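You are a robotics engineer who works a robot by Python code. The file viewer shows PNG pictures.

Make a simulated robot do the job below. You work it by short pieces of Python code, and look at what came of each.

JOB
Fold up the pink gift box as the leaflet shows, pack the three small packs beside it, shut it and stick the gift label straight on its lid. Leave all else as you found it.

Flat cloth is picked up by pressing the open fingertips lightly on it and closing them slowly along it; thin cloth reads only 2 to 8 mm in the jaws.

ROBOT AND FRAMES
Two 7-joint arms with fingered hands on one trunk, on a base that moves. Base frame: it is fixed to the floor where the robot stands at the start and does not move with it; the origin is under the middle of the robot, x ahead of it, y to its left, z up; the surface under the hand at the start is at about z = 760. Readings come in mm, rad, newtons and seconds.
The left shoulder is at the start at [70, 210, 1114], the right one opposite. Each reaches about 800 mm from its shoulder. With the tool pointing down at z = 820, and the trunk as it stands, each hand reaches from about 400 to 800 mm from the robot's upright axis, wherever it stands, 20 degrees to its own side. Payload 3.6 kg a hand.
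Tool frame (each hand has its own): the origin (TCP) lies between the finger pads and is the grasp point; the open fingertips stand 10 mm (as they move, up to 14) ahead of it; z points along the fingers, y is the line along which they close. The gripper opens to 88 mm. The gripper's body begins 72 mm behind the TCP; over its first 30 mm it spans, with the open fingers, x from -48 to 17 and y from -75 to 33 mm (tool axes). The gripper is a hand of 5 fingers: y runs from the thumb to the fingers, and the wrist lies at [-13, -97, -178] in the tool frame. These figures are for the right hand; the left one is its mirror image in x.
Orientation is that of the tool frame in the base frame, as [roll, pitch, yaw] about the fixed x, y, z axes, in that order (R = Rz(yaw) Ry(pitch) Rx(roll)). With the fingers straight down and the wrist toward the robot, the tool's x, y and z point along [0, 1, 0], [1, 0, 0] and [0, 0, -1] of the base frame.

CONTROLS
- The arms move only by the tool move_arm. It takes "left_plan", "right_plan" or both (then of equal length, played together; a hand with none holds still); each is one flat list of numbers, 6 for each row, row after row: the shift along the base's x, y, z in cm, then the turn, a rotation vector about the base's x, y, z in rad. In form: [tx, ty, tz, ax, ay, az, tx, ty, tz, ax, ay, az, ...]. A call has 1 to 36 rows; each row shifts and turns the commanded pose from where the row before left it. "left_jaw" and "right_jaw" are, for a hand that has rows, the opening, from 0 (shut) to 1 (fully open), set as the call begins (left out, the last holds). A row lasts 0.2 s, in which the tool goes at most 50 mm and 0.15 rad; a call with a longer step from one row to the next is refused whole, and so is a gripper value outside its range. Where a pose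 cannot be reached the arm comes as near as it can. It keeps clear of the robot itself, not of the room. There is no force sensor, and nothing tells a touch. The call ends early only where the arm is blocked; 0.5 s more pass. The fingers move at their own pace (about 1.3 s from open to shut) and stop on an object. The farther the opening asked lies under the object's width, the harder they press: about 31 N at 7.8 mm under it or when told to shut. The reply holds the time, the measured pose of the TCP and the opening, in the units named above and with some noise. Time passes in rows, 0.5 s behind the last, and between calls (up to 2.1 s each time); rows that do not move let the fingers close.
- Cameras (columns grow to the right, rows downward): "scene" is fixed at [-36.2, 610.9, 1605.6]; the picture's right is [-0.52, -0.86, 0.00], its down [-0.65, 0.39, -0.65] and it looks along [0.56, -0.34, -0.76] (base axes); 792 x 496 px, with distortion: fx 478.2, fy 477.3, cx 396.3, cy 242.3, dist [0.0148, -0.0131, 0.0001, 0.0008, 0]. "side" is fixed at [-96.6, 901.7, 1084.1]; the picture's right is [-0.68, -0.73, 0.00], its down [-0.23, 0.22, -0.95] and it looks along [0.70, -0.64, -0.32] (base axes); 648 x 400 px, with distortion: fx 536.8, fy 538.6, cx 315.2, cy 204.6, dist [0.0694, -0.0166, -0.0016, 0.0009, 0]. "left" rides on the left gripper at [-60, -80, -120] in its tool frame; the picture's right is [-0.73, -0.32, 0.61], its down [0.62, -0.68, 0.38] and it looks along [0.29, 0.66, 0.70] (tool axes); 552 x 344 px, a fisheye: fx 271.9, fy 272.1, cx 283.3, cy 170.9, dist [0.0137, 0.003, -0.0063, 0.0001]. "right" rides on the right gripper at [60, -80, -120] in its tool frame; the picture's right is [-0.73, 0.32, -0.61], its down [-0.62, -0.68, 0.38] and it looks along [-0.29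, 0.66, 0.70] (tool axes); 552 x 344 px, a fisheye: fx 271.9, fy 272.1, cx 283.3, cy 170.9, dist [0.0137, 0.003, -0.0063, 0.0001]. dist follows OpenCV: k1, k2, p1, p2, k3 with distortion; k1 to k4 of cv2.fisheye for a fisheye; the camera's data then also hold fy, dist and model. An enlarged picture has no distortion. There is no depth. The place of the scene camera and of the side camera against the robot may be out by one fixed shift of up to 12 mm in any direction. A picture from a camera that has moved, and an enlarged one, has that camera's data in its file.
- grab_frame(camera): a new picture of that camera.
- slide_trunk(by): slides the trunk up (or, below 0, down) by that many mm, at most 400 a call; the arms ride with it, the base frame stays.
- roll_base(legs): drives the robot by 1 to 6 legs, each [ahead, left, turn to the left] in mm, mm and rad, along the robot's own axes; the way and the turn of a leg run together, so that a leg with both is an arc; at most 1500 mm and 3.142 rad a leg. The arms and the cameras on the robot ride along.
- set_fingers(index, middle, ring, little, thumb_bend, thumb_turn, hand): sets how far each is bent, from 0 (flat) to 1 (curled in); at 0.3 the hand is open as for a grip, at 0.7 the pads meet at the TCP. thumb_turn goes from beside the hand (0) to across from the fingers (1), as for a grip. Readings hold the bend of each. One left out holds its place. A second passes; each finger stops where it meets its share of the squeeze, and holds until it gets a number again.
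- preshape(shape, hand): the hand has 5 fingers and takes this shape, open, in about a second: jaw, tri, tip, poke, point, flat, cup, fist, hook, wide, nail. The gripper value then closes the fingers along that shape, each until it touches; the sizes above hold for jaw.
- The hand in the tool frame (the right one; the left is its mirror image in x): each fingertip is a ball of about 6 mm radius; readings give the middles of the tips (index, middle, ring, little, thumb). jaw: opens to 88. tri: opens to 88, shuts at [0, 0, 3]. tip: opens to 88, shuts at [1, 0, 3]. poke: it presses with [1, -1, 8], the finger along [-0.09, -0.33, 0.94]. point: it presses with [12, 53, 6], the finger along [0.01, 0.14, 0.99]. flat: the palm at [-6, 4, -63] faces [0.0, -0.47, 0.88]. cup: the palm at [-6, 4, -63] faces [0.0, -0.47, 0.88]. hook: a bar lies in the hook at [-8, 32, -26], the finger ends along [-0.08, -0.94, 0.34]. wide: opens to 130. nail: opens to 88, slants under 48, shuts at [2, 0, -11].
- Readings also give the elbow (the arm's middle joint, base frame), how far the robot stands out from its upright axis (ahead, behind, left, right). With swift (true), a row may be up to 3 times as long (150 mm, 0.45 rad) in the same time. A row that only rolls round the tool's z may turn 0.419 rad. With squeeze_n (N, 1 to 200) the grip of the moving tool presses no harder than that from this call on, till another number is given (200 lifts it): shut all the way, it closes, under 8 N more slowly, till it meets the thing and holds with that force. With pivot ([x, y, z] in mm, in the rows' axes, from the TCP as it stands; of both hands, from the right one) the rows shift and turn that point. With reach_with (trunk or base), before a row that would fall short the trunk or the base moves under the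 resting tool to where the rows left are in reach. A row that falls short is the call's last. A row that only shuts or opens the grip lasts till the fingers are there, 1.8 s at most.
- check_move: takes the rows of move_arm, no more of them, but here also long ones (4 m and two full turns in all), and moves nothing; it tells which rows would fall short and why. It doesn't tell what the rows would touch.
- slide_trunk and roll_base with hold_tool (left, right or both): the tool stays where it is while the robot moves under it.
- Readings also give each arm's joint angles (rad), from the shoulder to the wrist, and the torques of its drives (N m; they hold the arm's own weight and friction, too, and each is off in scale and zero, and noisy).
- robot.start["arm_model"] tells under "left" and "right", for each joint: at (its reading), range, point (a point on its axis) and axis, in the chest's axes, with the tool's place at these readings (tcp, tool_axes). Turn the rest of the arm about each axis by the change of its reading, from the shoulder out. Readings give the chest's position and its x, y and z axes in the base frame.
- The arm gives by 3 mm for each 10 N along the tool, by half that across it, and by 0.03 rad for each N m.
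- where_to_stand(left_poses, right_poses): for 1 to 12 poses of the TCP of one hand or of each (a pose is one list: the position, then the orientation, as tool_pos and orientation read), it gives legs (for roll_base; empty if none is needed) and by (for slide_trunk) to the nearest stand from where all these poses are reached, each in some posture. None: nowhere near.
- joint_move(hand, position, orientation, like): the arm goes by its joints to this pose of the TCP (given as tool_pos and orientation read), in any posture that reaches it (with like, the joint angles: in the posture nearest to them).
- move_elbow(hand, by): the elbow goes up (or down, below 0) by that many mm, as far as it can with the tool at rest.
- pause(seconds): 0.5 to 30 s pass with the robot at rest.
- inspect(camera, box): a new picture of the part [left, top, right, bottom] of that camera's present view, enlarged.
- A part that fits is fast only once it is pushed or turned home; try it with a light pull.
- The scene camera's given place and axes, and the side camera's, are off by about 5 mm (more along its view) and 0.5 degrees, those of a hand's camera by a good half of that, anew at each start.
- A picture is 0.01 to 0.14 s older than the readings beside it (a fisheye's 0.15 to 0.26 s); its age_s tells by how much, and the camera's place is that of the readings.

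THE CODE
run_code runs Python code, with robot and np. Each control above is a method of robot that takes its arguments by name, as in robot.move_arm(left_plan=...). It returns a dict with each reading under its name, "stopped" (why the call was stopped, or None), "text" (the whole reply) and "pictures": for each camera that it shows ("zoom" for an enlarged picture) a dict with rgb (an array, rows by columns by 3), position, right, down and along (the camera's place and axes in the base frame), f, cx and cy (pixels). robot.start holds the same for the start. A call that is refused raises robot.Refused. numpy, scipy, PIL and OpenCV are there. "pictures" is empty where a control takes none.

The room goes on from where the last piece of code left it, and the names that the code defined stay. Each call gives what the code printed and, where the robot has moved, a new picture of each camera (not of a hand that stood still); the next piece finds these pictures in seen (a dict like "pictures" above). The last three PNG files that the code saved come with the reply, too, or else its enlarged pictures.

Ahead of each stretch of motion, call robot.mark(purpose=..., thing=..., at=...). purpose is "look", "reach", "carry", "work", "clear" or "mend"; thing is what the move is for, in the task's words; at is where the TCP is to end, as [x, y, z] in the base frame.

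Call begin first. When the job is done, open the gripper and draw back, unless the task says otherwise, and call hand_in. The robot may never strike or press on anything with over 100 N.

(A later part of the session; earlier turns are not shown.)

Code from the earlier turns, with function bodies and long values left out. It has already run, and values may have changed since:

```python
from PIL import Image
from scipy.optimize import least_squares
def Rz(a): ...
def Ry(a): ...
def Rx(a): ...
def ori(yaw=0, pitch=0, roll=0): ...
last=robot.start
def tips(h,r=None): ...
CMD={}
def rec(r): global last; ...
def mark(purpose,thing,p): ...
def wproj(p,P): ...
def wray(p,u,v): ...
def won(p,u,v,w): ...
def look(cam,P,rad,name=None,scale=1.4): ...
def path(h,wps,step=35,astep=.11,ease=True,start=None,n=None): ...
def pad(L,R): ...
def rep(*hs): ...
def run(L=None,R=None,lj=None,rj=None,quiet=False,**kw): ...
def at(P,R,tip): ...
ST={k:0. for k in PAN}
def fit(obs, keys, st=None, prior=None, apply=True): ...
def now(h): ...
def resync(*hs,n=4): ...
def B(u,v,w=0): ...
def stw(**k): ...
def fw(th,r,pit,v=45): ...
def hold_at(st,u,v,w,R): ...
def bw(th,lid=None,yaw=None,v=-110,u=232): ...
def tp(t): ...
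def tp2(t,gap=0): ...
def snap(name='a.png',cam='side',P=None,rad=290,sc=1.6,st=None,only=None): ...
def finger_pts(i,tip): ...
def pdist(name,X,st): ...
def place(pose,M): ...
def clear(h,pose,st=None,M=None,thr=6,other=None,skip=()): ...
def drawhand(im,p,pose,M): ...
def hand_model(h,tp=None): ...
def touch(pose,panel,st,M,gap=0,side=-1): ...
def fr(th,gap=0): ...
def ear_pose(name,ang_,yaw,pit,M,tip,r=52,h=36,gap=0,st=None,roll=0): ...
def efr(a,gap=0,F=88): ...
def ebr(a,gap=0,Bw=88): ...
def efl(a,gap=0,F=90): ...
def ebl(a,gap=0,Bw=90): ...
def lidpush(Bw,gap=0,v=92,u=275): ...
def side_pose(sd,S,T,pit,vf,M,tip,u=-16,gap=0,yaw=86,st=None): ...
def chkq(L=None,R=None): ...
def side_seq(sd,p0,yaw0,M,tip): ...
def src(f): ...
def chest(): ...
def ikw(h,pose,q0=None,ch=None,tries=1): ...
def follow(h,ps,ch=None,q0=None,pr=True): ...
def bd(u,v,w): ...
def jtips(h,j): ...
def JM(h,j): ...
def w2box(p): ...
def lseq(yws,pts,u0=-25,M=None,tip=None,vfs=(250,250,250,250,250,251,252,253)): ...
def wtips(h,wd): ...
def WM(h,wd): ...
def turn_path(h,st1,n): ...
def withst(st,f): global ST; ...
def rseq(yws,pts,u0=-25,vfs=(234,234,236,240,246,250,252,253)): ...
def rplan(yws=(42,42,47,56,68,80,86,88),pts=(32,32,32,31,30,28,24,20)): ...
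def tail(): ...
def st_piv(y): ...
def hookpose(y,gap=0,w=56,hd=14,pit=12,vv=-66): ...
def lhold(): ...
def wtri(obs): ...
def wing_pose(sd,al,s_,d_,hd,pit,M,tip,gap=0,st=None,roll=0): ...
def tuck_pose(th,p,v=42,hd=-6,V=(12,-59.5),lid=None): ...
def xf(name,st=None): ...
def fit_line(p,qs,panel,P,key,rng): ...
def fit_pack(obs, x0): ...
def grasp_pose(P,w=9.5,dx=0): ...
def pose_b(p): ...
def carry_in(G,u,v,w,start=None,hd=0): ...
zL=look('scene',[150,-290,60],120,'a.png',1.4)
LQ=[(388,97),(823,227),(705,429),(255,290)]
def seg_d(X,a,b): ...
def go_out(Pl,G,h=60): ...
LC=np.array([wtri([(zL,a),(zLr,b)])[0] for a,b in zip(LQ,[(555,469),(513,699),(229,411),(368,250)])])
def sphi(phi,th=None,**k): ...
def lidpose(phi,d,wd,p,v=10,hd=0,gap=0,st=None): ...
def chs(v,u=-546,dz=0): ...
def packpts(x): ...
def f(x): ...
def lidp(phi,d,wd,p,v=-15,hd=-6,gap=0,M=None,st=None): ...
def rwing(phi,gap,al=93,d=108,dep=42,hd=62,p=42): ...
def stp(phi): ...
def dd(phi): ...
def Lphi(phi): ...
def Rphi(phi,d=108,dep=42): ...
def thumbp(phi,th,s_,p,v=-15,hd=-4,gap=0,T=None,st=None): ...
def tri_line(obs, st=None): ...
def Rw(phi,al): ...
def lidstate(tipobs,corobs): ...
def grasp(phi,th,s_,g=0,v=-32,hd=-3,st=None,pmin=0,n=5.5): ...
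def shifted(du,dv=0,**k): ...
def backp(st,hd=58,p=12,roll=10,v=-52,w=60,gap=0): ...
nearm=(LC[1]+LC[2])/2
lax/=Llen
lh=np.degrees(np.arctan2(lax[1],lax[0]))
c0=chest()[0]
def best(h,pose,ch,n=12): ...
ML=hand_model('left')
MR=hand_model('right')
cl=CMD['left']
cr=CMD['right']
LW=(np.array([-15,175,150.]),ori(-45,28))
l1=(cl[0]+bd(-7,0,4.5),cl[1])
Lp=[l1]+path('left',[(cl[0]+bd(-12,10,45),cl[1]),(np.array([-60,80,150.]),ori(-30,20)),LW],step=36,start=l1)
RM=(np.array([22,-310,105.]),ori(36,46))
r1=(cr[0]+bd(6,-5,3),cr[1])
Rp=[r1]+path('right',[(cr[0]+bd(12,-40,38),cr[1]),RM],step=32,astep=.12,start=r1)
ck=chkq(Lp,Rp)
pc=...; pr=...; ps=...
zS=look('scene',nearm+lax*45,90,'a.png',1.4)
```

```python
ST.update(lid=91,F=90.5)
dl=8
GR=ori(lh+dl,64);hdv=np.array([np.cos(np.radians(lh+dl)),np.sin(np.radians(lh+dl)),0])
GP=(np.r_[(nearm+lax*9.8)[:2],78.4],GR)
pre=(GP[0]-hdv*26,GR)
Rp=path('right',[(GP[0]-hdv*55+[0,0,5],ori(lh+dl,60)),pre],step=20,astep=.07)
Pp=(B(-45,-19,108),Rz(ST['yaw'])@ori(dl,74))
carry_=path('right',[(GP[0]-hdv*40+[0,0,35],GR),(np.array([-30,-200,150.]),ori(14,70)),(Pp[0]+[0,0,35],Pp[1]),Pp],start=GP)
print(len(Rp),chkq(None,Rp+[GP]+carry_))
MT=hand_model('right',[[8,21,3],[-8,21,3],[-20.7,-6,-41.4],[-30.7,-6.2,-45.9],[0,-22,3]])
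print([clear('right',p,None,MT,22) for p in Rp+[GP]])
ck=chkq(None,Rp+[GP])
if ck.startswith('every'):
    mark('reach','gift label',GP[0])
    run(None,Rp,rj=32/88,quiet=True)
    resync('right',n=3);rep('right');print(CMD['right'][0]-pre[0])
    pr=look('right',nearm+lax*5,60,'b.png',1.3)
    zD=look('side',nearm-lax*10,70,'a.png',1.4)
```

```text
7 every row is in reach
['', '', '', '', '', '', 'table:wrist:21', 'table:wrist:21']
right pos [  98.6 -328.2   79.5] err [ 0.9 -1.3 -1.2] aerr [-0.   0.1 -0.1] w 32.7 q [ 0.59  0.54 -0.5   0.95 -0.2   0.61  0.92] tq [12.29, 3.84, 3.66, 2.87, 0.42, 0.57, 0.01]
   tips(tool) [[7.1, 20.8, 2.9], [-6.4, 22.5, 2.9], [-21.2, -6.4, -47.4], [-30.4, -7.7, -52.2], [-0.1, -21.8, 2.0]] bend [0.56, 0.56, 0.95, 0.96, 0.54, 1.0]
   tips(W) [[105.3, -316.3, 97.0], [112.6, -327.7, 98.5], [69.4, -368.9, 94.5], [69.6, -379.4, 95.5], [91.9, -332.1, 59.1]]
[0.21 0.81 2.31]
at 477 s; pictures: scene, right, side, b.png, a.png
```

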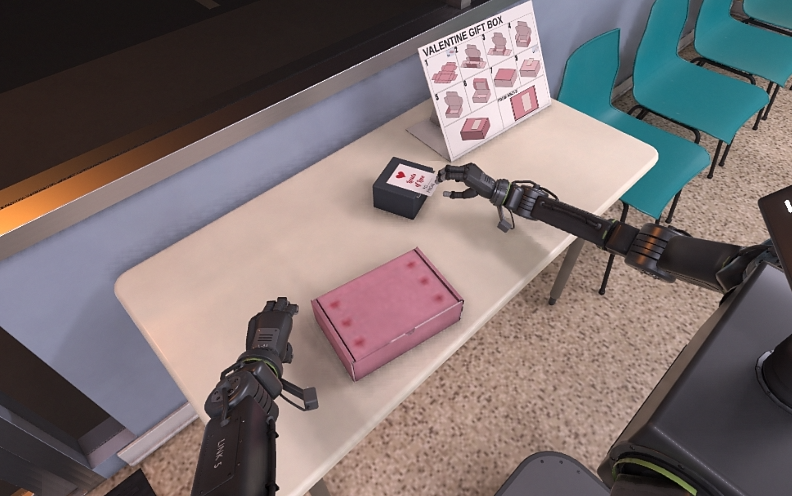

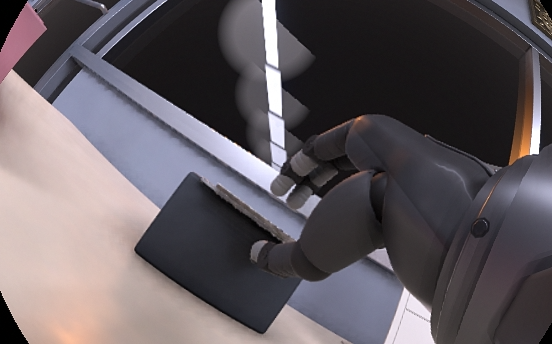

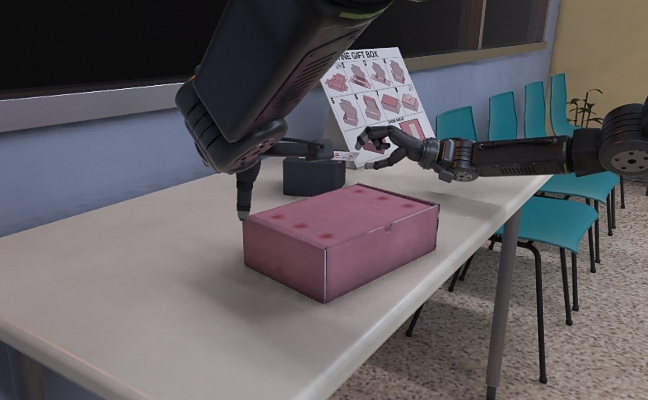

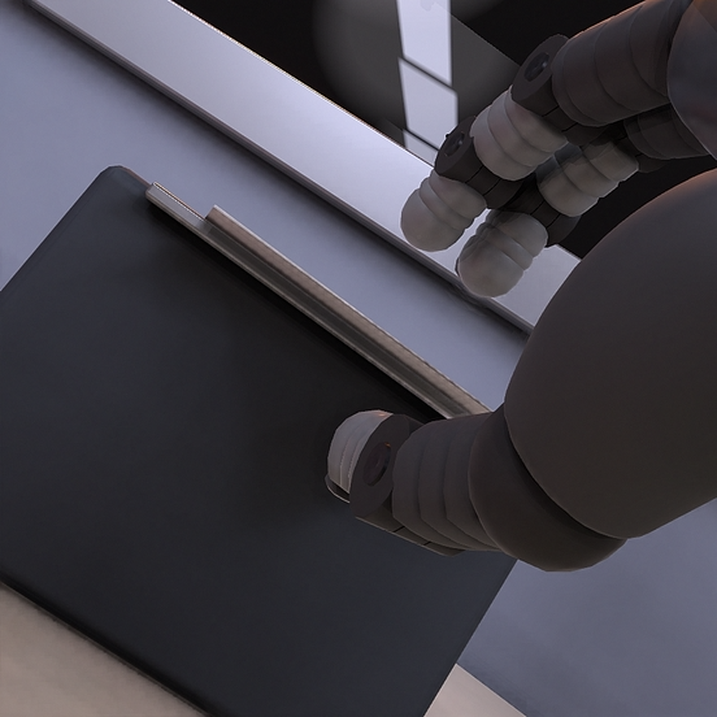

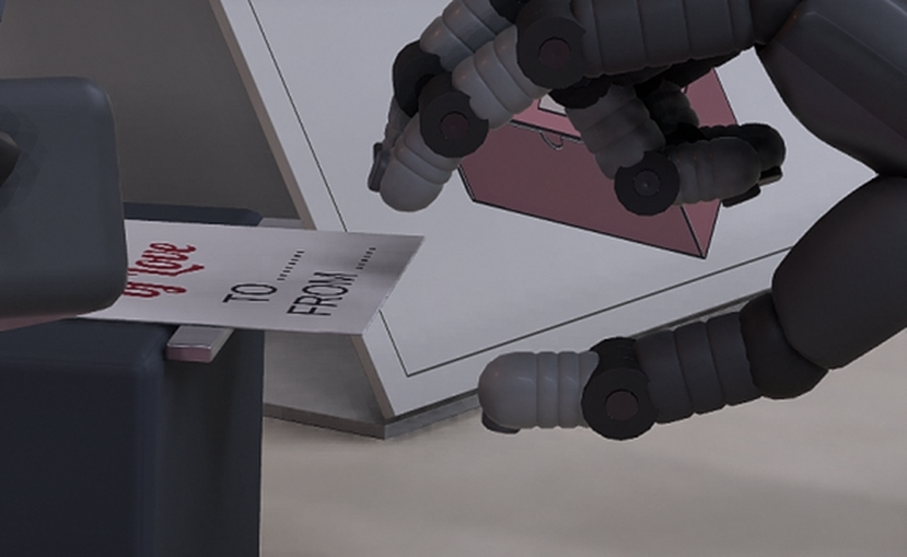

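```python
X,e=wtri([(pr,(216,206)),(zS,(717,557))]);print(X,e)
o,d=wray(pr,216,206);print(o+d*((LC[2]-o)@d))
o,d=wray(pr,480,402);t=((nearm-o)@lax)/(d@lax);print(o+d*t)
wl=float(np.clip((X[2]+76.6)/2,75.5,78));GP=(np.r_[GP[0][:2],wl+1.6],GR);print(GP[0])
mark('reach','gift label',GP[0])
run(None,path('right',[GP],n=3),quiet=True)
r=run(None,[GP],rj=0,squeeze_n=10)
pr=look('right',nearm+lax*5,60,'b.png',1.3)
zD=look('side',nearm+lax*10,70,'a.png',1.4)
zS=look('scene',nearm+lax*35,90,'c.png',1.2)
```

```text
[  97.02 -283.63   77.79] [0.4, 0.4]
[  96.85 -284.04   78.05]
[ 119.04 -338.84   78.19]
[ 120.03 -314.86   78.79]
right pos [ 122.1 -315.2   76.9] err [ 2.1 -0.3 -1.9] aerr [-0.1  0.1  0.3] w 2.1 q [ 0.7   0.47 -0.54  0.78 -0.22  0.67  0.91] tq [10.36, 3.03, 1.98, 2.01, -0.08, -0.03, 0.02]
   tips(tool) [[7.5, 6.0, 2.2], [-7.0, 7.1, 2.8], [-20.4, -6.5, -51.4], [-29.5, -6.9, -55.8], [1.5, -3.6, 2.5]] bend [0.7, 0.69, 0.98, 1.0, 0.71, 1.0]
   tips(W) [[122.4, -306.4, 81.3], [130.5, -318.4, 82.1], [89.9, -357.4, 93.8], [90.9, -367.3, 95.3], [122.0, -313.6, 72.6]]
at 480 s; pictures: scene, right, side, b.png, a.png, c.png
```

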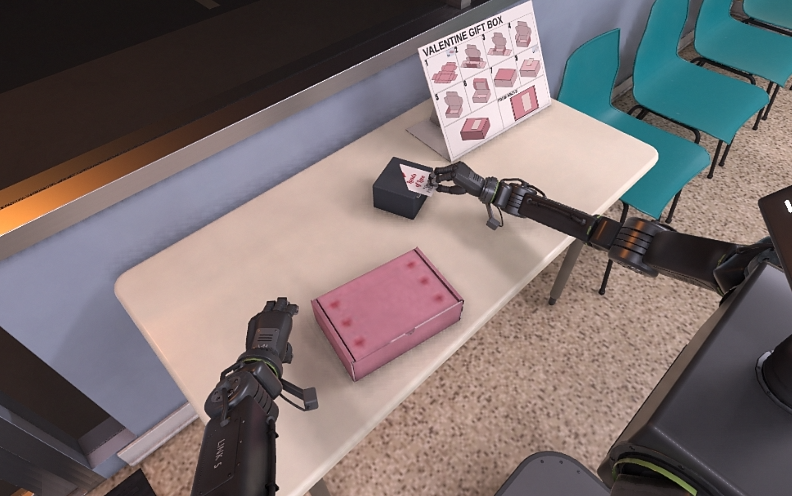

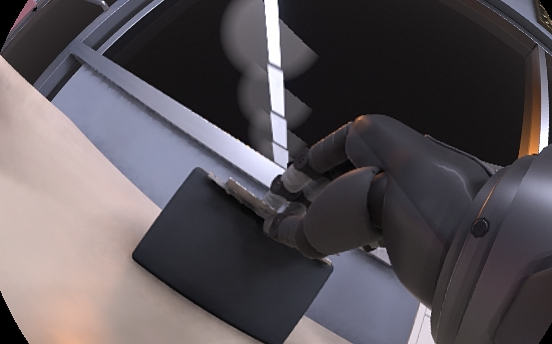

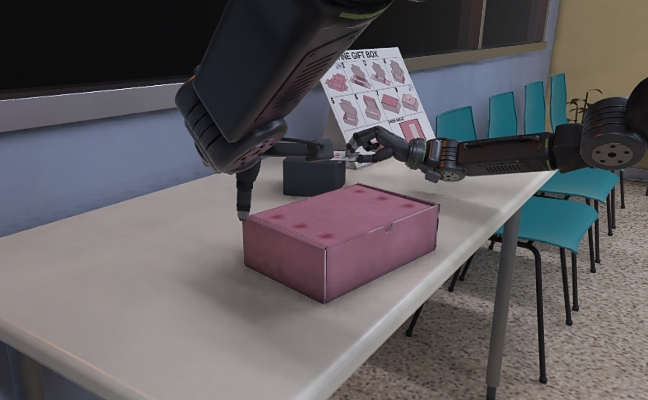

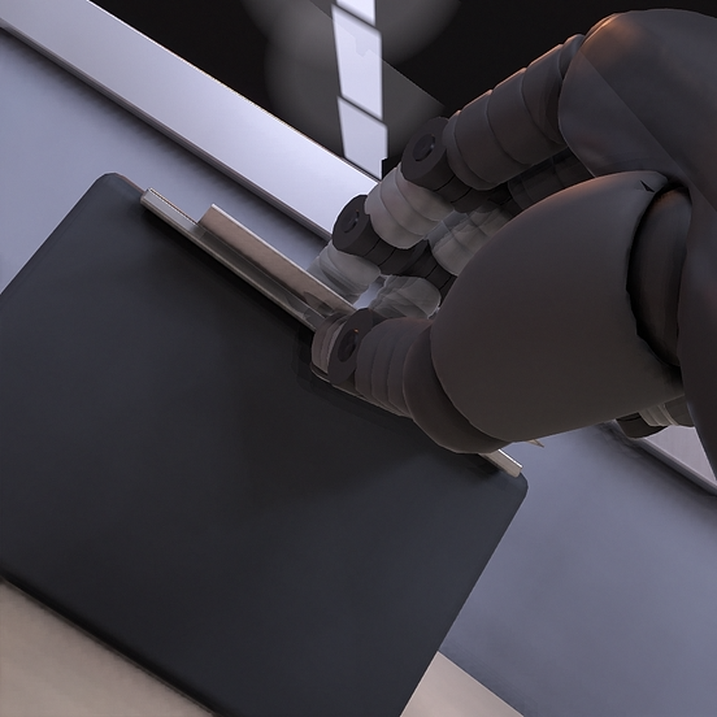

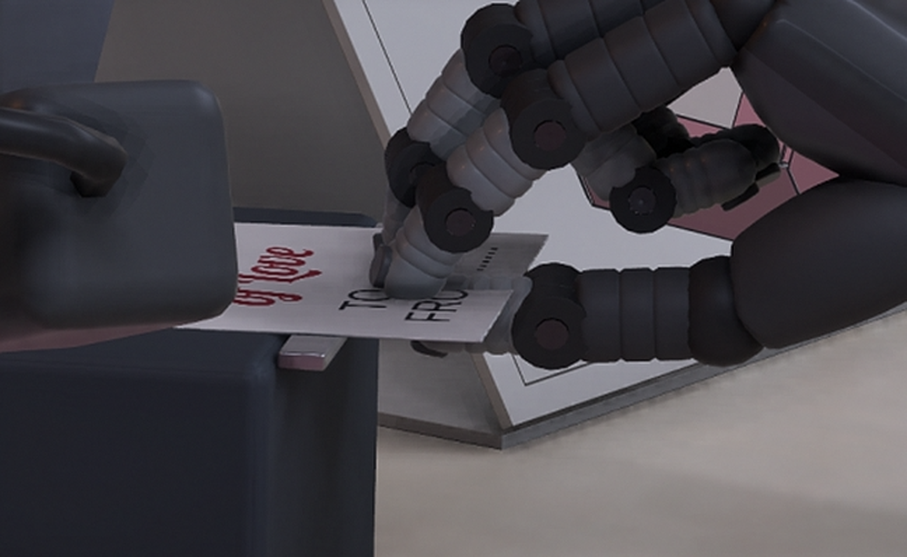

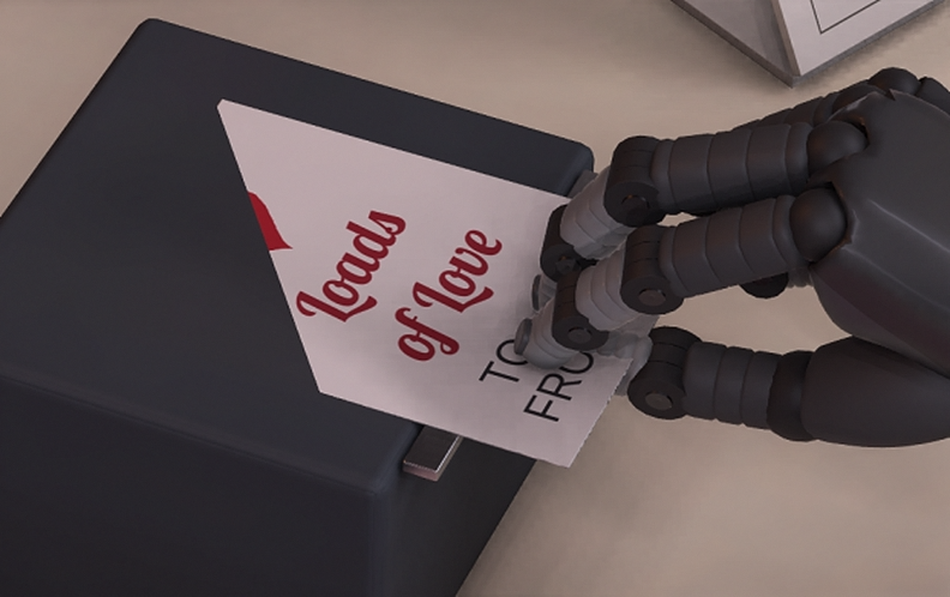

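```python
c=CMD['right']
Rp=[(c[0]-lax*4+[0,0,3],c[1]),(c[0]-lax*11+[0,0,9],ori(lh+dl,65.5)),(c[0]-lax*20+[0,0,17],ori(lh+dl,67.5)),(c[0]-lax*26+[0,0,24],ori(lh+dl,69))]
print(chkq(None,Rp))
mark('carry','gift label',B(-45,-19,108))
run(None,Rp)
pr=look('right',nearm+lax*15+[0,0,10],80,'b.png',1.3)
zD=look('side',nearm+lax*5+[0,0,10],85,'a.png',1.4)
zS=look('scene',nearm+lax*35,90,'c.png',1.2)
```

```text
every row is in reach
right pos [  97.3 -325.1   98.7] err [ 1.5 -0.7 -4.1] aerr [-0.1  0.6  0. ] w 1.2 q [ 0.58  0.53 -0.45  0.98 -0.17  0.64  0.88] tq [11.43, 3.98, 3.69, 3.08, 0.5, 0.57, 0.03]
   tips(tool) [[7.1, 6.1, 3.2], [-7.2, 6.3, 2.4], [-21.3, -4.0, -54.6], [-31.3, -5.4, -59.0], [-0.3, -2.9, 0.8]] bend [0.7, 0.7, 1.0, 1.0, 0.71, 1.0]
   tips(W) [[98.4, -316.4, 103.2], [104.9, -329.1, 103.7], [62.6, -369.6, 115.0], [63.5, -380.6, 115.3], [97.2, -325.6, 95.7]]
at 482 s; pictures: scene, right, side, b.png, a.png, c.png
```

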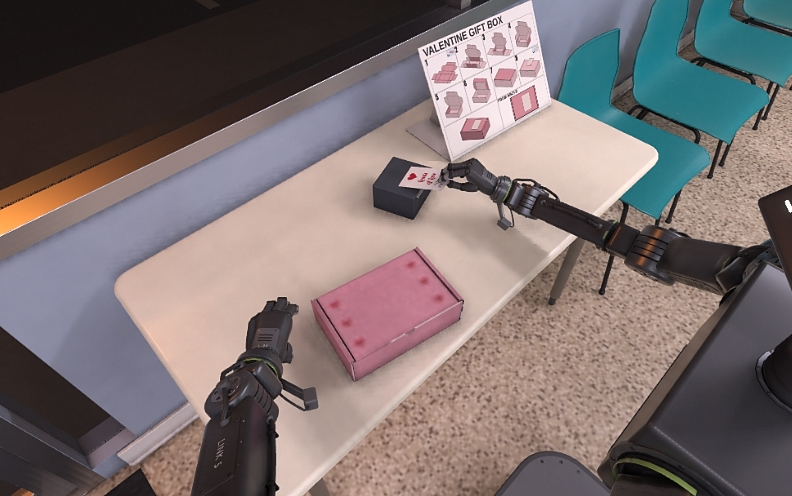

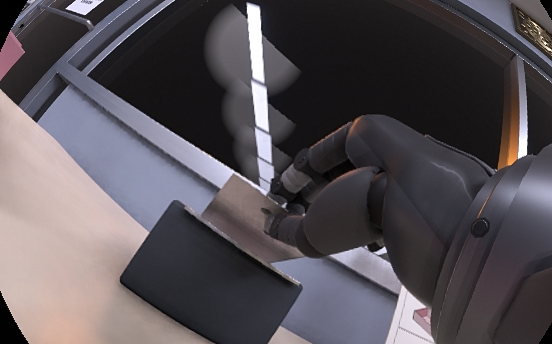

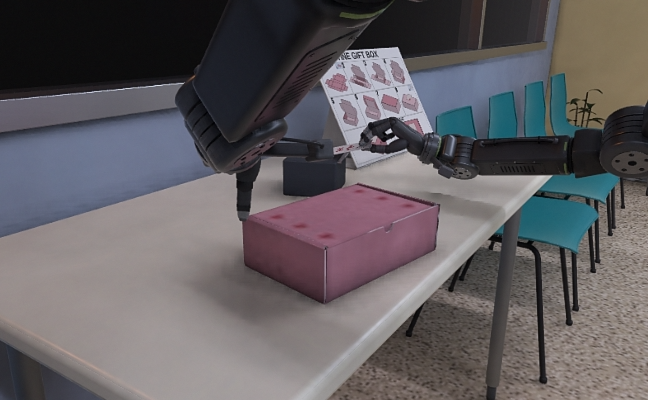

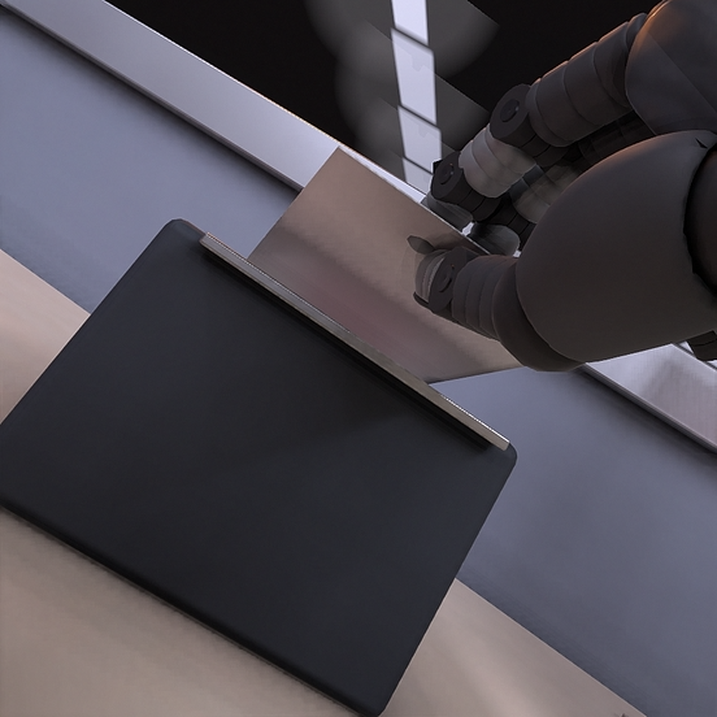

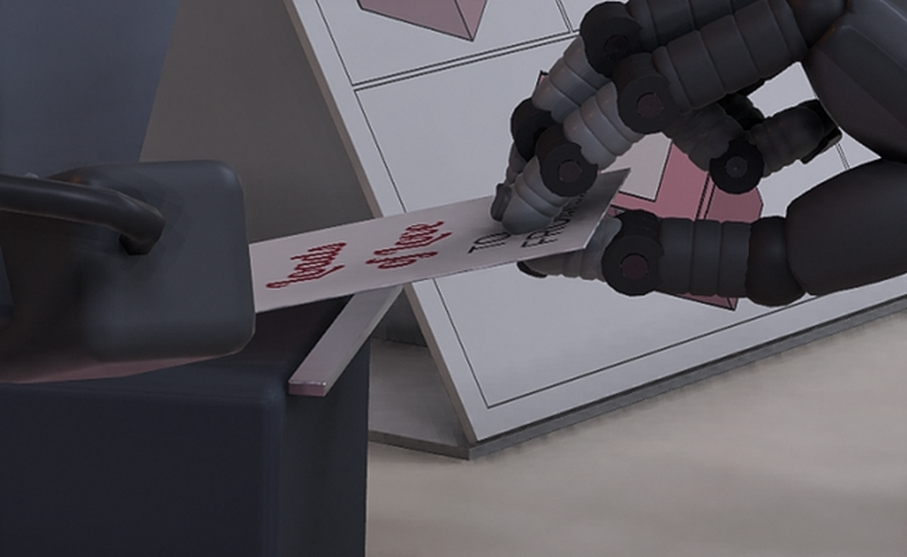

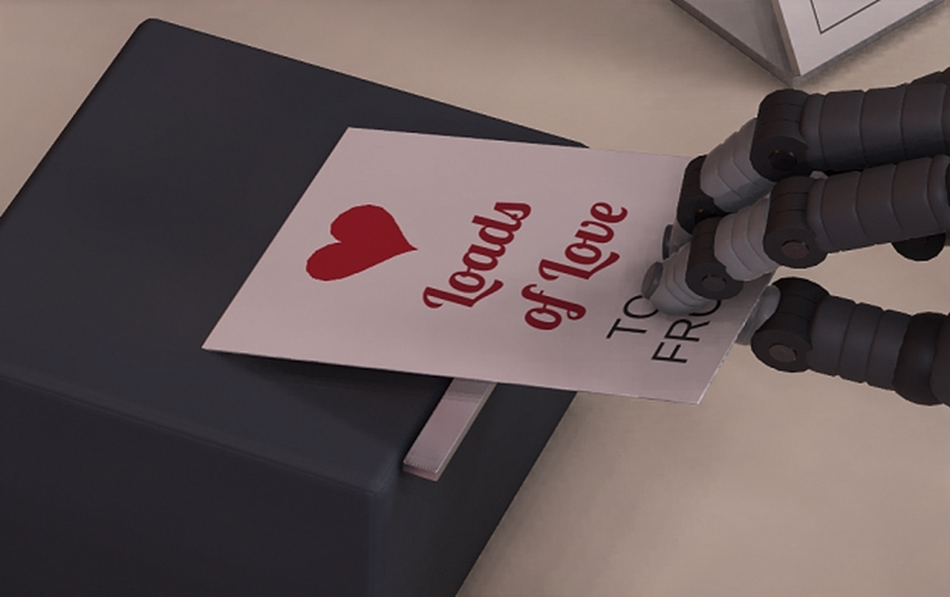

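```python
c=CMD['right'];MR=hand_model('right');ML=hand_model('left')
HV=(B(-46,-19,138),Rz(ST['yaw'])@ori(dl,74))
Rp=path('right',[(c[0]-lax*14+[0,0,34],ori(lh+dl,71)),(np.array([30,-290,152.]),ori(24,72)),(np.array([-45,-150,152.]),ori(9,73)),HV],step=32,astep=.08)
ck=chkq(None,Rp+[(HV[0]-[0,0,35],HV[1])]);print(len(Rp),ck)
bad=[clear('right',p,None,MR,15,(CMD['left'],ML)) for p in Rp];print(bad)
if ck.startswith('every') and not any(bad):
    mark('carry','gift label',B(-46,-19,106))
    run(None,Rp,quiet=True)
    resync('right',n=3);rep('right');print(w2box(CMD['right'][0]),last['right_elbow'] if 'right_elbow' in last else '')
    pr=look('right',B(0,-19,110),90,'b.png',1.3)
    zD=look('side',B(-20,-19,110),110,'a.png',1.5)
    zS=look('scene',B(0,-19,100),120,'c.png',1.4)
    zLc=look('left',B(0,-19,105),110,None,1.3)
```

```text
14 every row is in reach
['', '', '', '', '', '', '', '', '', '', '', '', '', '']
right pos [-89.4 -26.9 137.3] err [ 0.9 -1.3 -0.8] aerr [0.1 0.2 0. ] w 0.3 q [ 0.3   0.11 -1.08  1.72  1.58  1.14 -1.62] tq [6.4, -4.34, 2.19, 4.28, -0.5, -0.03, 0.04]
   tips(tool) [[6.7, 4.9, 3.4], [-7.0, 6.1, 2.6], [-21.3, -4.0, -54.6], [-31.3, -4.1, -59.0], [0.3, -3.7, 2.2]] bend [0.71, 0.7, 1.0, 1.0, 0.71, 1.0]
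   tips(W) [[-84.4, -20.5, 141.1], [-85.5, -34.1, 142.5], [-143.9, -45.5, 148.9], [-148.7, -55.2, 150.1], [-88.3, -26.7, 133.2]]
[-46.53 -18.2  138.12] [96.1, 12.7, 826.7]
at 487 s; pictures: scene, right, side, b.png, a.png, c.png
```

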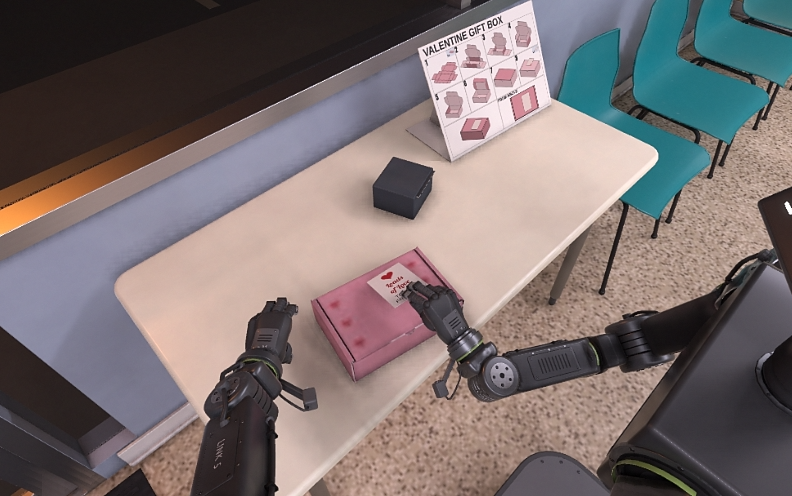

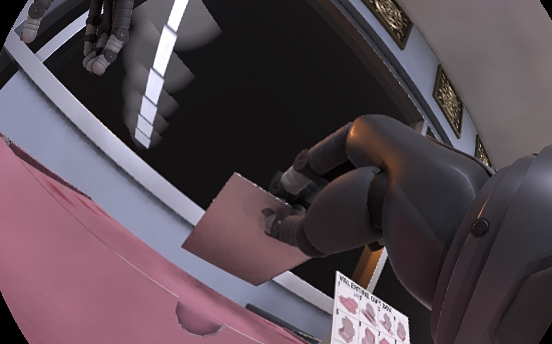

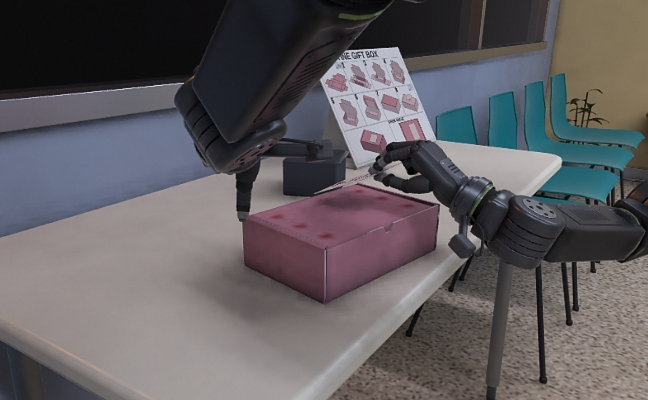

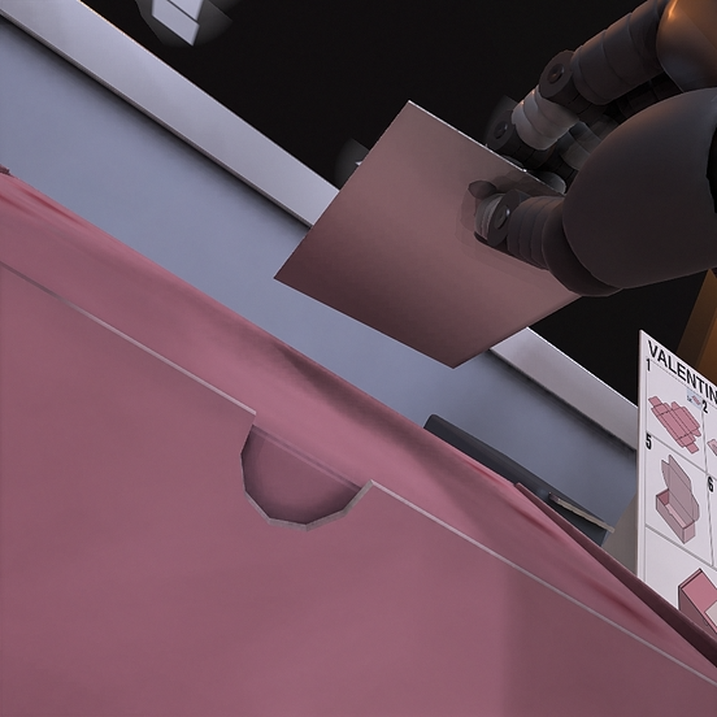

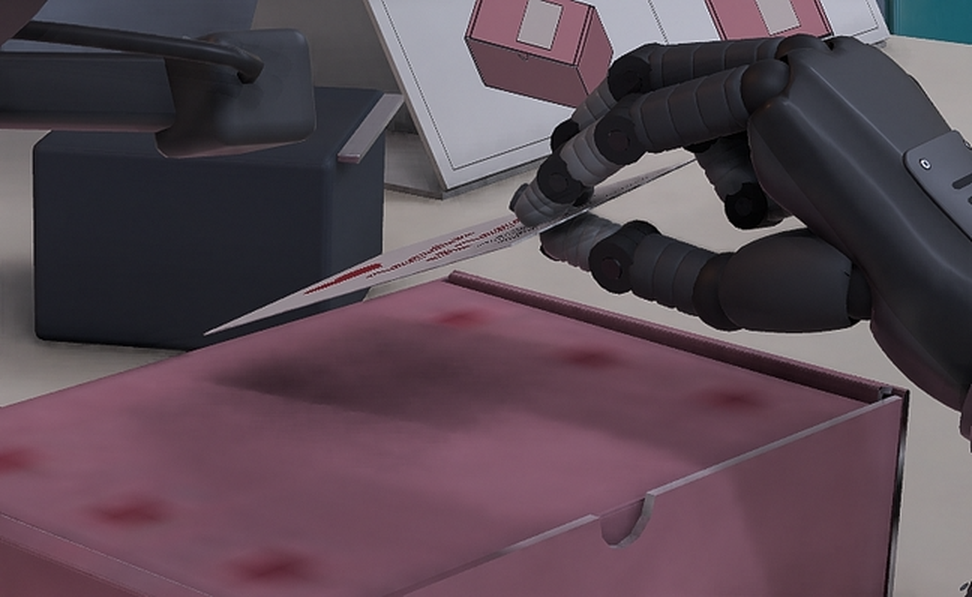

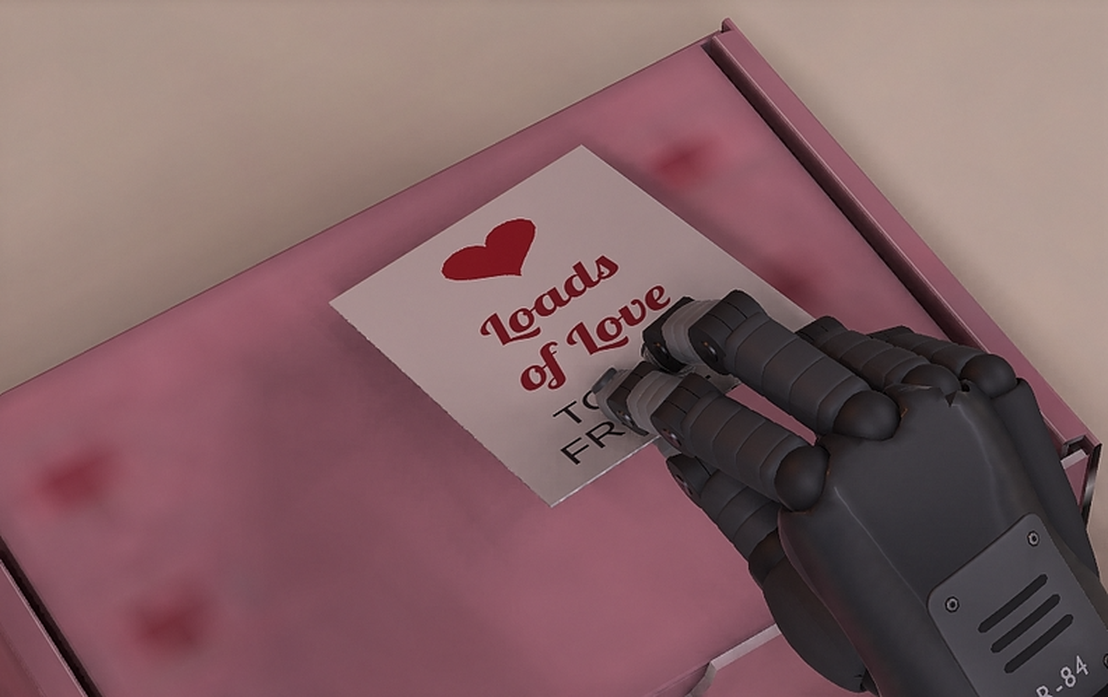

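```python
LL,LWd=113.8,75.3
LK={'fl':(LL/2,LWd/2,0),'fr':(LL/2,-LWd/2,0),'nl':(-LL/2,LWd/2,0),'nr':(-LL/2,-LWd/2,0)}
def fit_label(obs,x0=None):
    def pts(x): 
        R=Rz(ST['yaw'])@Rz(x[3])@Ry(x[4])@Rx(x[5]);return B(*x[:3]),R
    def f(x):
        p,R=pts(x);o=[]
        for pic,q,k in obs:
            oo,d=wray(pic,*q);o+=list(np.cross(p+R@np.array(LK[k])-oo,d))
        return o
    s=least_squares(f,np.array([0,-19,110,0,15,0.]) if x0 is None else x0)
    p,R=pts(s.x);print('centre',s.x[:3].round(1),'yaw/pitch/roll',s.x[3:].round(1),'res',np.linalg.norm(s.fun.reshape(-1,3),axis=1).round(1))
    print({k:w2box(p+R@np.array(v)).round(1).tolist() for k,v in LK.items()})
    return p,R
LP=fit_label([(zS,(329,303),'fl'),(zS,(582,144),'fr'),(zS,(552,507),'nl'),(pr,(409,101),'nl'),(pr,(274,278),'fl'),(pr,(454,368),'fr'),(zD,(204,335),'fl')])
Image.fromarray(zLc['rgb']).save('a.png')
print(wproj(zLc,[LP[0]+LP[1]@np.array(v) for v in LK.values()]).round(0))
pT,RT=CMD['right'];print('tips in label frame',((tips('right')-LP[0])@LP[1]).round(1))
```

```text
centre [ -4.8 -19.5 121.6] yaw/pitch/roll [-0.7 24.1 -6.6] res [0.5 0.3 0.4 0.5 0.6 1.1 1.5]
{'fl': [45.8, 17.2, 94.4], 'fr': [48.4, -57.6, 102.3], 'nl': [-58.1, 18.5, 140.8], 'nr': [-55.5, -56.3, 148.8]}
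[[122. 538.]
 [171. 444.]
 [301. 371.]
 [361. 238.]]
tips in label frame [[-41.8   6.7   3.4]
 [-40.8  -7.    3.8]
 [-93.4 -28.2 -15.2]
 [-96.3 -38.7 -16.4]
 [-40.9   0.8  -5.5]]
at 487 s; pictures: a.png
```

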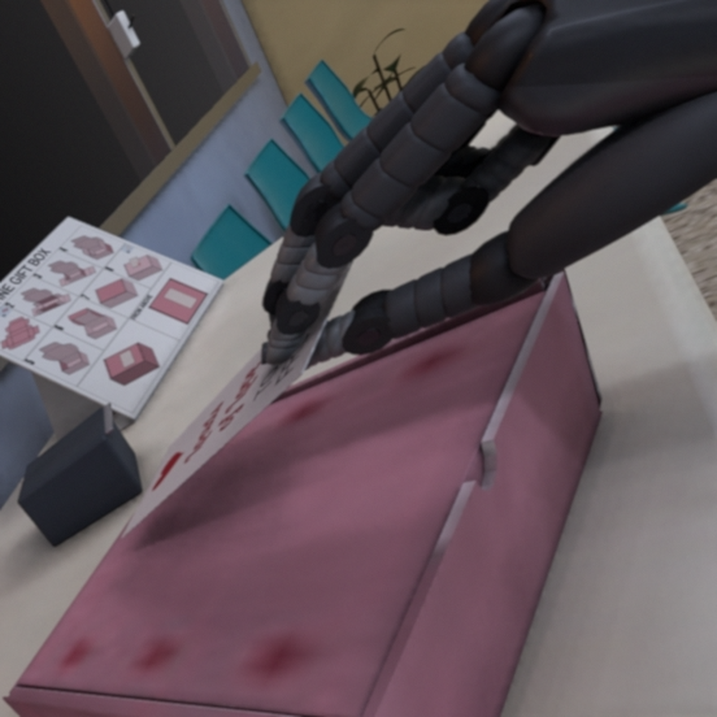

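```python
print('thumb IP',w2box(wtri([(zLc,(366,335)),(zD,(618,262))])[0]),'MCP',w2box(wtri([(zLc,(497,272)),(zD,(735,291))])[0]),'tip',w2box(tips('right')[4]))
WL=76.8;UF=56.4;VC=-19.2
def setrel(LP):
    global Rrel,ptool,plab
    pT,RT=CMD['right'];Rrel=RT.T@LP[1];T=np.array(last['right_fingertips']);ptool=(T[4]+(T[0]+T[1])/2)/2
    plab=LP[1].T@(pT+RT@ptool-LP[0]);print('pinch in label',plab.round(1))
def lay(al,be,h=0,du=0,dv=0,dy=0):
    RL=Rz(ST['yaw']+dy)@Ry(al);Rh=RL@(Rx(-be)@Rrel).T
    P=B(UF+du,VC+dv,WL+h)+RL@(plab-[LL/2,0,0])
    return at(P,Rh,ptool)
def ypr(R): 
    z=R[:,2];x=R[:,0];return np.degrees([np.arctan2(-x[0],x[1]),np.arccos(-z[2]),np.arcsin(x[2])]).round(1)
setrel(LP)
MR=hand_model('right')
for a in [(24,0,4),(24,0,0),(20,7,0),(16,14,0),(12.5,21,0)]:
    P=lay(*a);print(a,w2box(P[0]).round(1),ypr(P[1]),clear('right',P,None,MR,14))
H1=lay(24,0,4.5)
Rp=path('right',[H1],n=4);ck=chkq(None,Rp+[lay(24,0),lay(18,10),lay(12.5,21)]);print(ck)
if ck.startswith('every'):
    mark('carry','gift label',lay(12.5,21)[0])
    run(None,Rp,quiet=True);resync('right',n=3);rep('right')
    pr=look('right',B(0,-19,100),90,'b.png',1.3)
    zD=look('side',B(-10,-19,100),110,'a.png',1.5)
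    zS=look('scene',B(0,-19,90),120,'c.png',1.4)
```

```text
thumb IP [-61.13 -17.96 128.39] MCP [-88.6  -28.61 124.68] tip [-44.41 -18.87 133.16]
pinch in label [-42.4   1.4  -0.6]
(24, 0, 4) [-37.3 -18.2 120.5] [-4.8 74.8  5.8] 
(24, 0, 0) [-37.3 -18.2 116.5] [-4.8 74.8  5.8] 
(20, 7, 0) [-39.9 -18.2 110.2] [-4.4 71.8  5.3] lid:thumb2:10 lid:thumb3:10
(16, 14, 0) [-42.  -18.2 103.7] [-4.1 68.8  4.9] F:thumb2:10 F:thumb3:13 lid:thumb2:4 lid:thumb3:5 tuck:thumb2:10 tuck:thumb3:11
(12.5, 21, 0) [-43.4 -18.3  98. ] [-3.8 65.3  4.4] F:thumb2:6 F:thumb3:8 lid:thumb2:-0 lid:thumb3:0 tuck:thumb2:5 tuck:thumb3:6
every row is in reach
right pos [-78.5 -27.5 120.4] err [ 0.1 -1.1 -1.4] aerr [ 0.   0.1 -0.1] w 0.9 q [ 0.31  0.06 -1.08  1.59  1.51  1.21 -1.44] tq [6.79, -5.44, 2.01, 4.28, -0.5, 0.19, 0.03]
   tips(tool) [[6.7, 4.9, 3.4], [-7.0, 6.1, 2.6], [-21.3, -4.0, -54.6], [-31.3, -4.1, -59.0], [0.7, -2.7, 0.3]] bend [0.7, 0.7, 1.0, 1.0, 0.72, 1.0]
   tips(W) [[-73.3, -21.7, 124.9], [-75.0, -35.4, 124.9], [-134.0, -44.7, 128.8], [-139.2, -54.4, 128.8], [-78.8, -26.5, 117.8]]
at 488 s; pictures: scene, right, side, b.png, a.png, c.png
```

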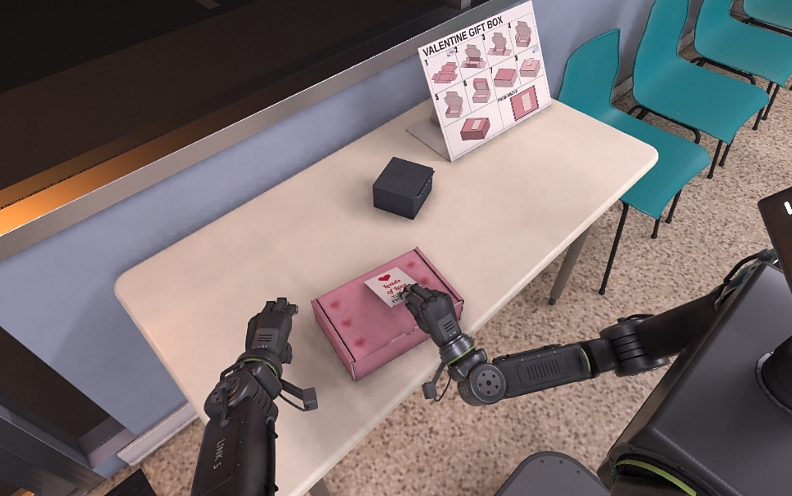

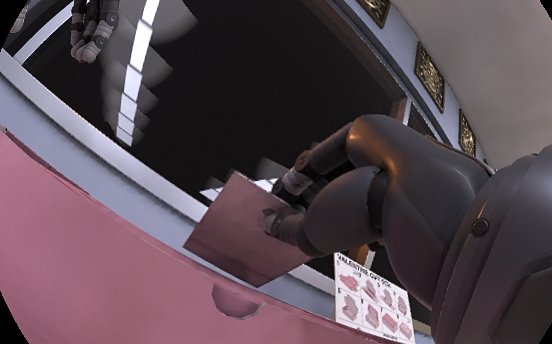

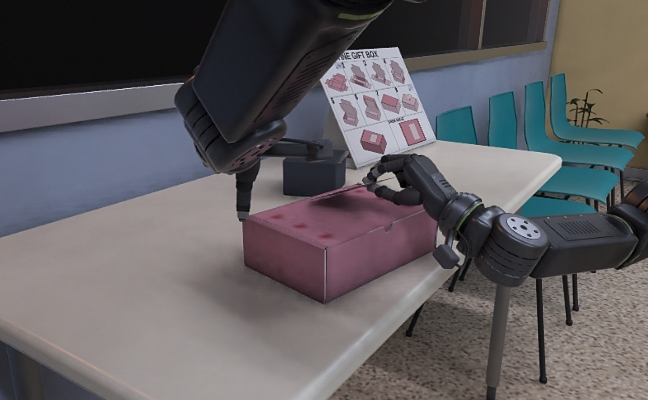

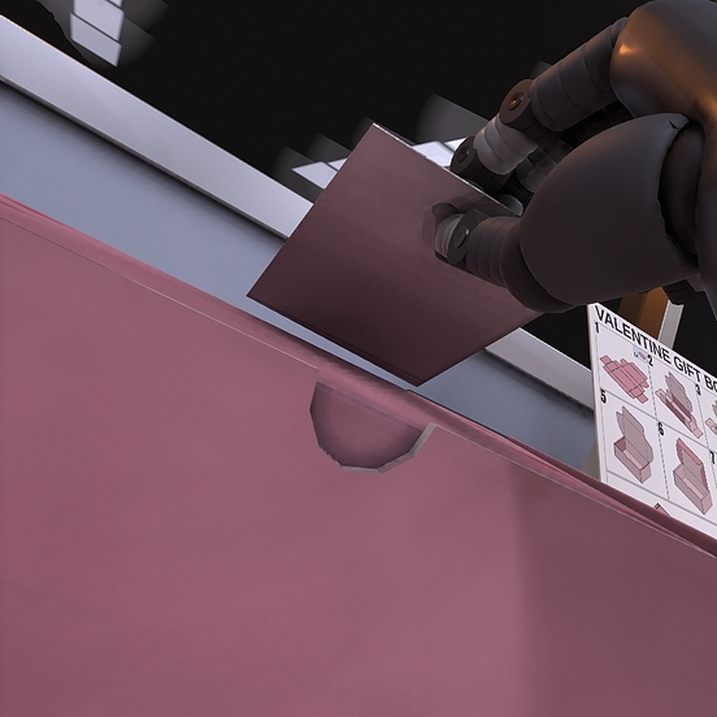

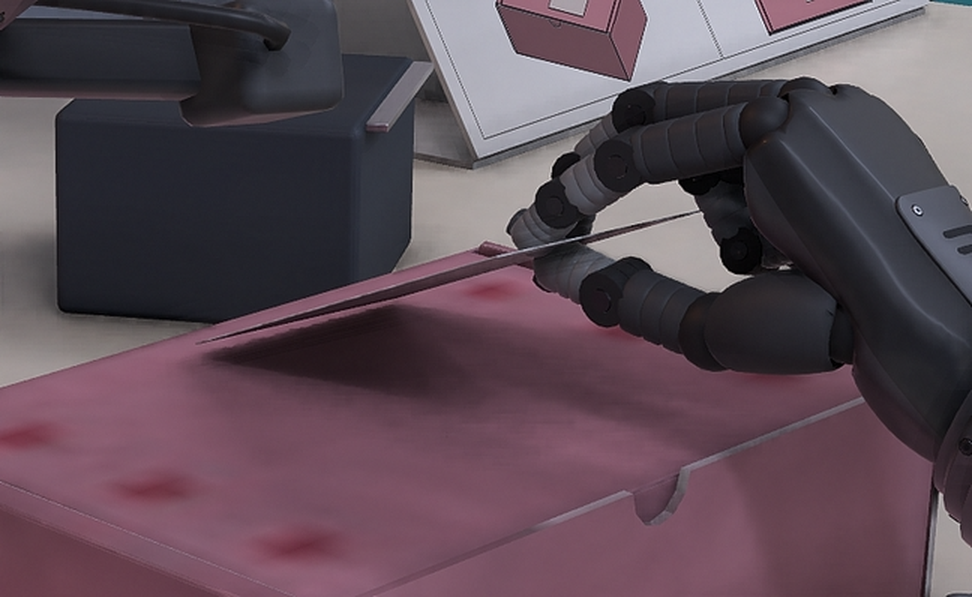

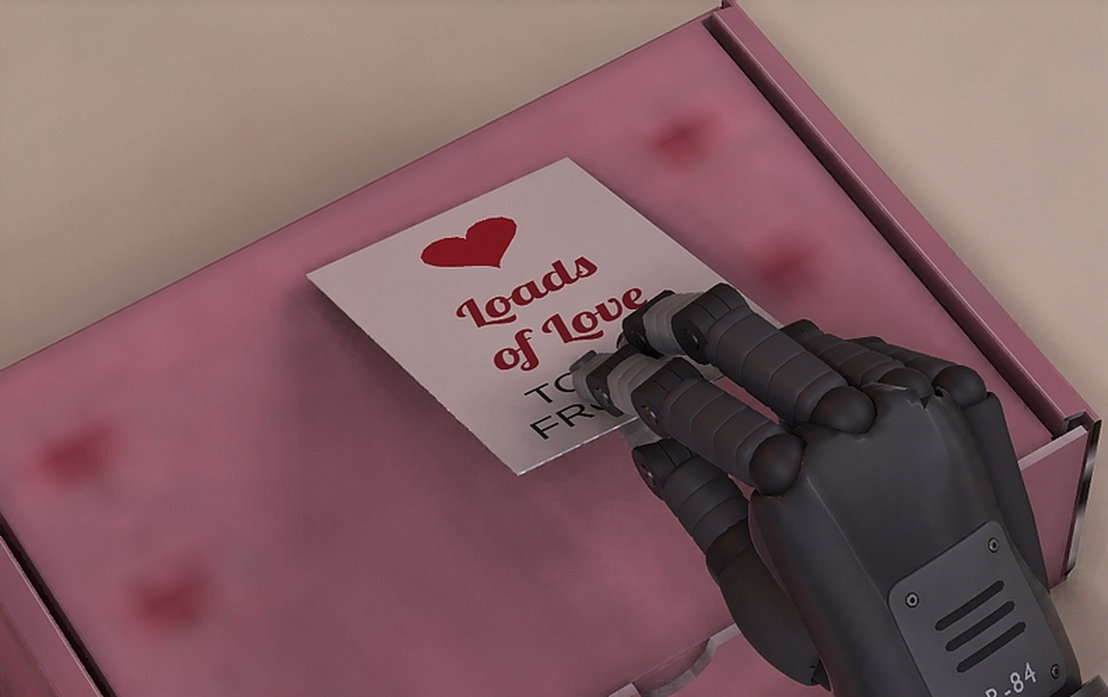

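```python
LP=fit_label([(zS,(306,274),'fl'),(zS,(568,157),'fr'),(zS,(518,474),'nl'),(pr,(375,123),'nl'),(pr,(246,296),'fl'),(pr,(417,386),'fr'),(zD,(197,344),'fl')])
for q in [(0,370),(350,197),(703,22),(1052,437)]: print(w2box(won(zS,*q,76.8)).round(1))
for q in [(306,274),(568,157)]: print('far corner if w=81',w2box(won(zS,*q,81)).round(1))
setrel(LP)
```

```text
centre [  4.7 -18.5 105.1] yaw/pitch/roll [-1.  24.4  1.4] res [0.6 0.6 0.2 0.1 0.8 0.4 1.7]
{'fl': [57.5, 18.3, 82.4], 'fr': [55.5, -57.0, 80.8], 'nl': [-46.1, 20.0, 129.5], 'nr': [-48.1, -55.2, 127.9]}
[77.5 94.  76.8]
[76.7 -5.2 76.8]
[  76.1 -112.9   76.8]
[ -77.8 -111.5   76.8]
far corner if w=81 [59.1 17.5 81. ]
far corner if w=81 [ 54.8 -57.1  81. ]
pinch in label [-41.5   1.5   0.4]
at 488 s; pictures: none, as the robot has not moved
```

```python
Rp=[lay(24.4,0,1.5),lay(23,1.5,0),lay(19.5,8,0),lay(16,14.5,0),lay(13.8,19,0),lay(13,21,0)]
ck=chkq(None,Rp);print(ck,[w2box(p[0]).round(1).tolist() for p in Rp],ypr(Rp[-1][1]))
if ck.startswith('every'):
    mark('carry','gift label',Rp[-1][0])
    run(None,Rp)
    pr=look('right',B(-20,-19,90),70,'b.png',1.3)
    zD=look('side',B(-10,-19,90),110,'a.png',1.5)
    zS=look('scene',B(0,-19,85),120,'c.png',1.4)
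```

```text
every row is in reach [[-35.0, -18.2, 118.4], [-36.0, -18.2, 114.7], [-38.2, -18.2, 109.2], [-40.1, -18.2, 103.6], [-41.1, -18.3, 100.0], [-41.5, -18.3, 98.7]] [-2.9 65.   3. ]
right pos [-85.  -28.7  96.4] err [ 0.3 -2.  -2.3] aerr [0.1 0.1 0.1] w 0.6 q [ 0.26  0.09 -1.05  1.7   1.7   1.12 -1.61] tq [6.97, -4.43, 1.61, 3.77, -0.53, -0.03, 0.1]
   tips(tool) [[6.7, 4.9, 3.4], [-7.4, 5.0, 2.3], [-21.3, -4.0, -54.6], [-31.3, -4.1, -59.0], [-0.3, -4.7, 2.0]] bend [0.7, 0.7, 1.0, 1.0, 0.72, 1.0]
   tips(W) [[-79.5, -22.4, 99.8], [-81.2, -36.5, 99.6], [-137.1, -48.4, 114.9], [-141.7, -58.3, 116.1], [-85.2, -28.7, 91.3]]
at 490 s; pictures: scene, right, side, b.png, a.png, c.png
```

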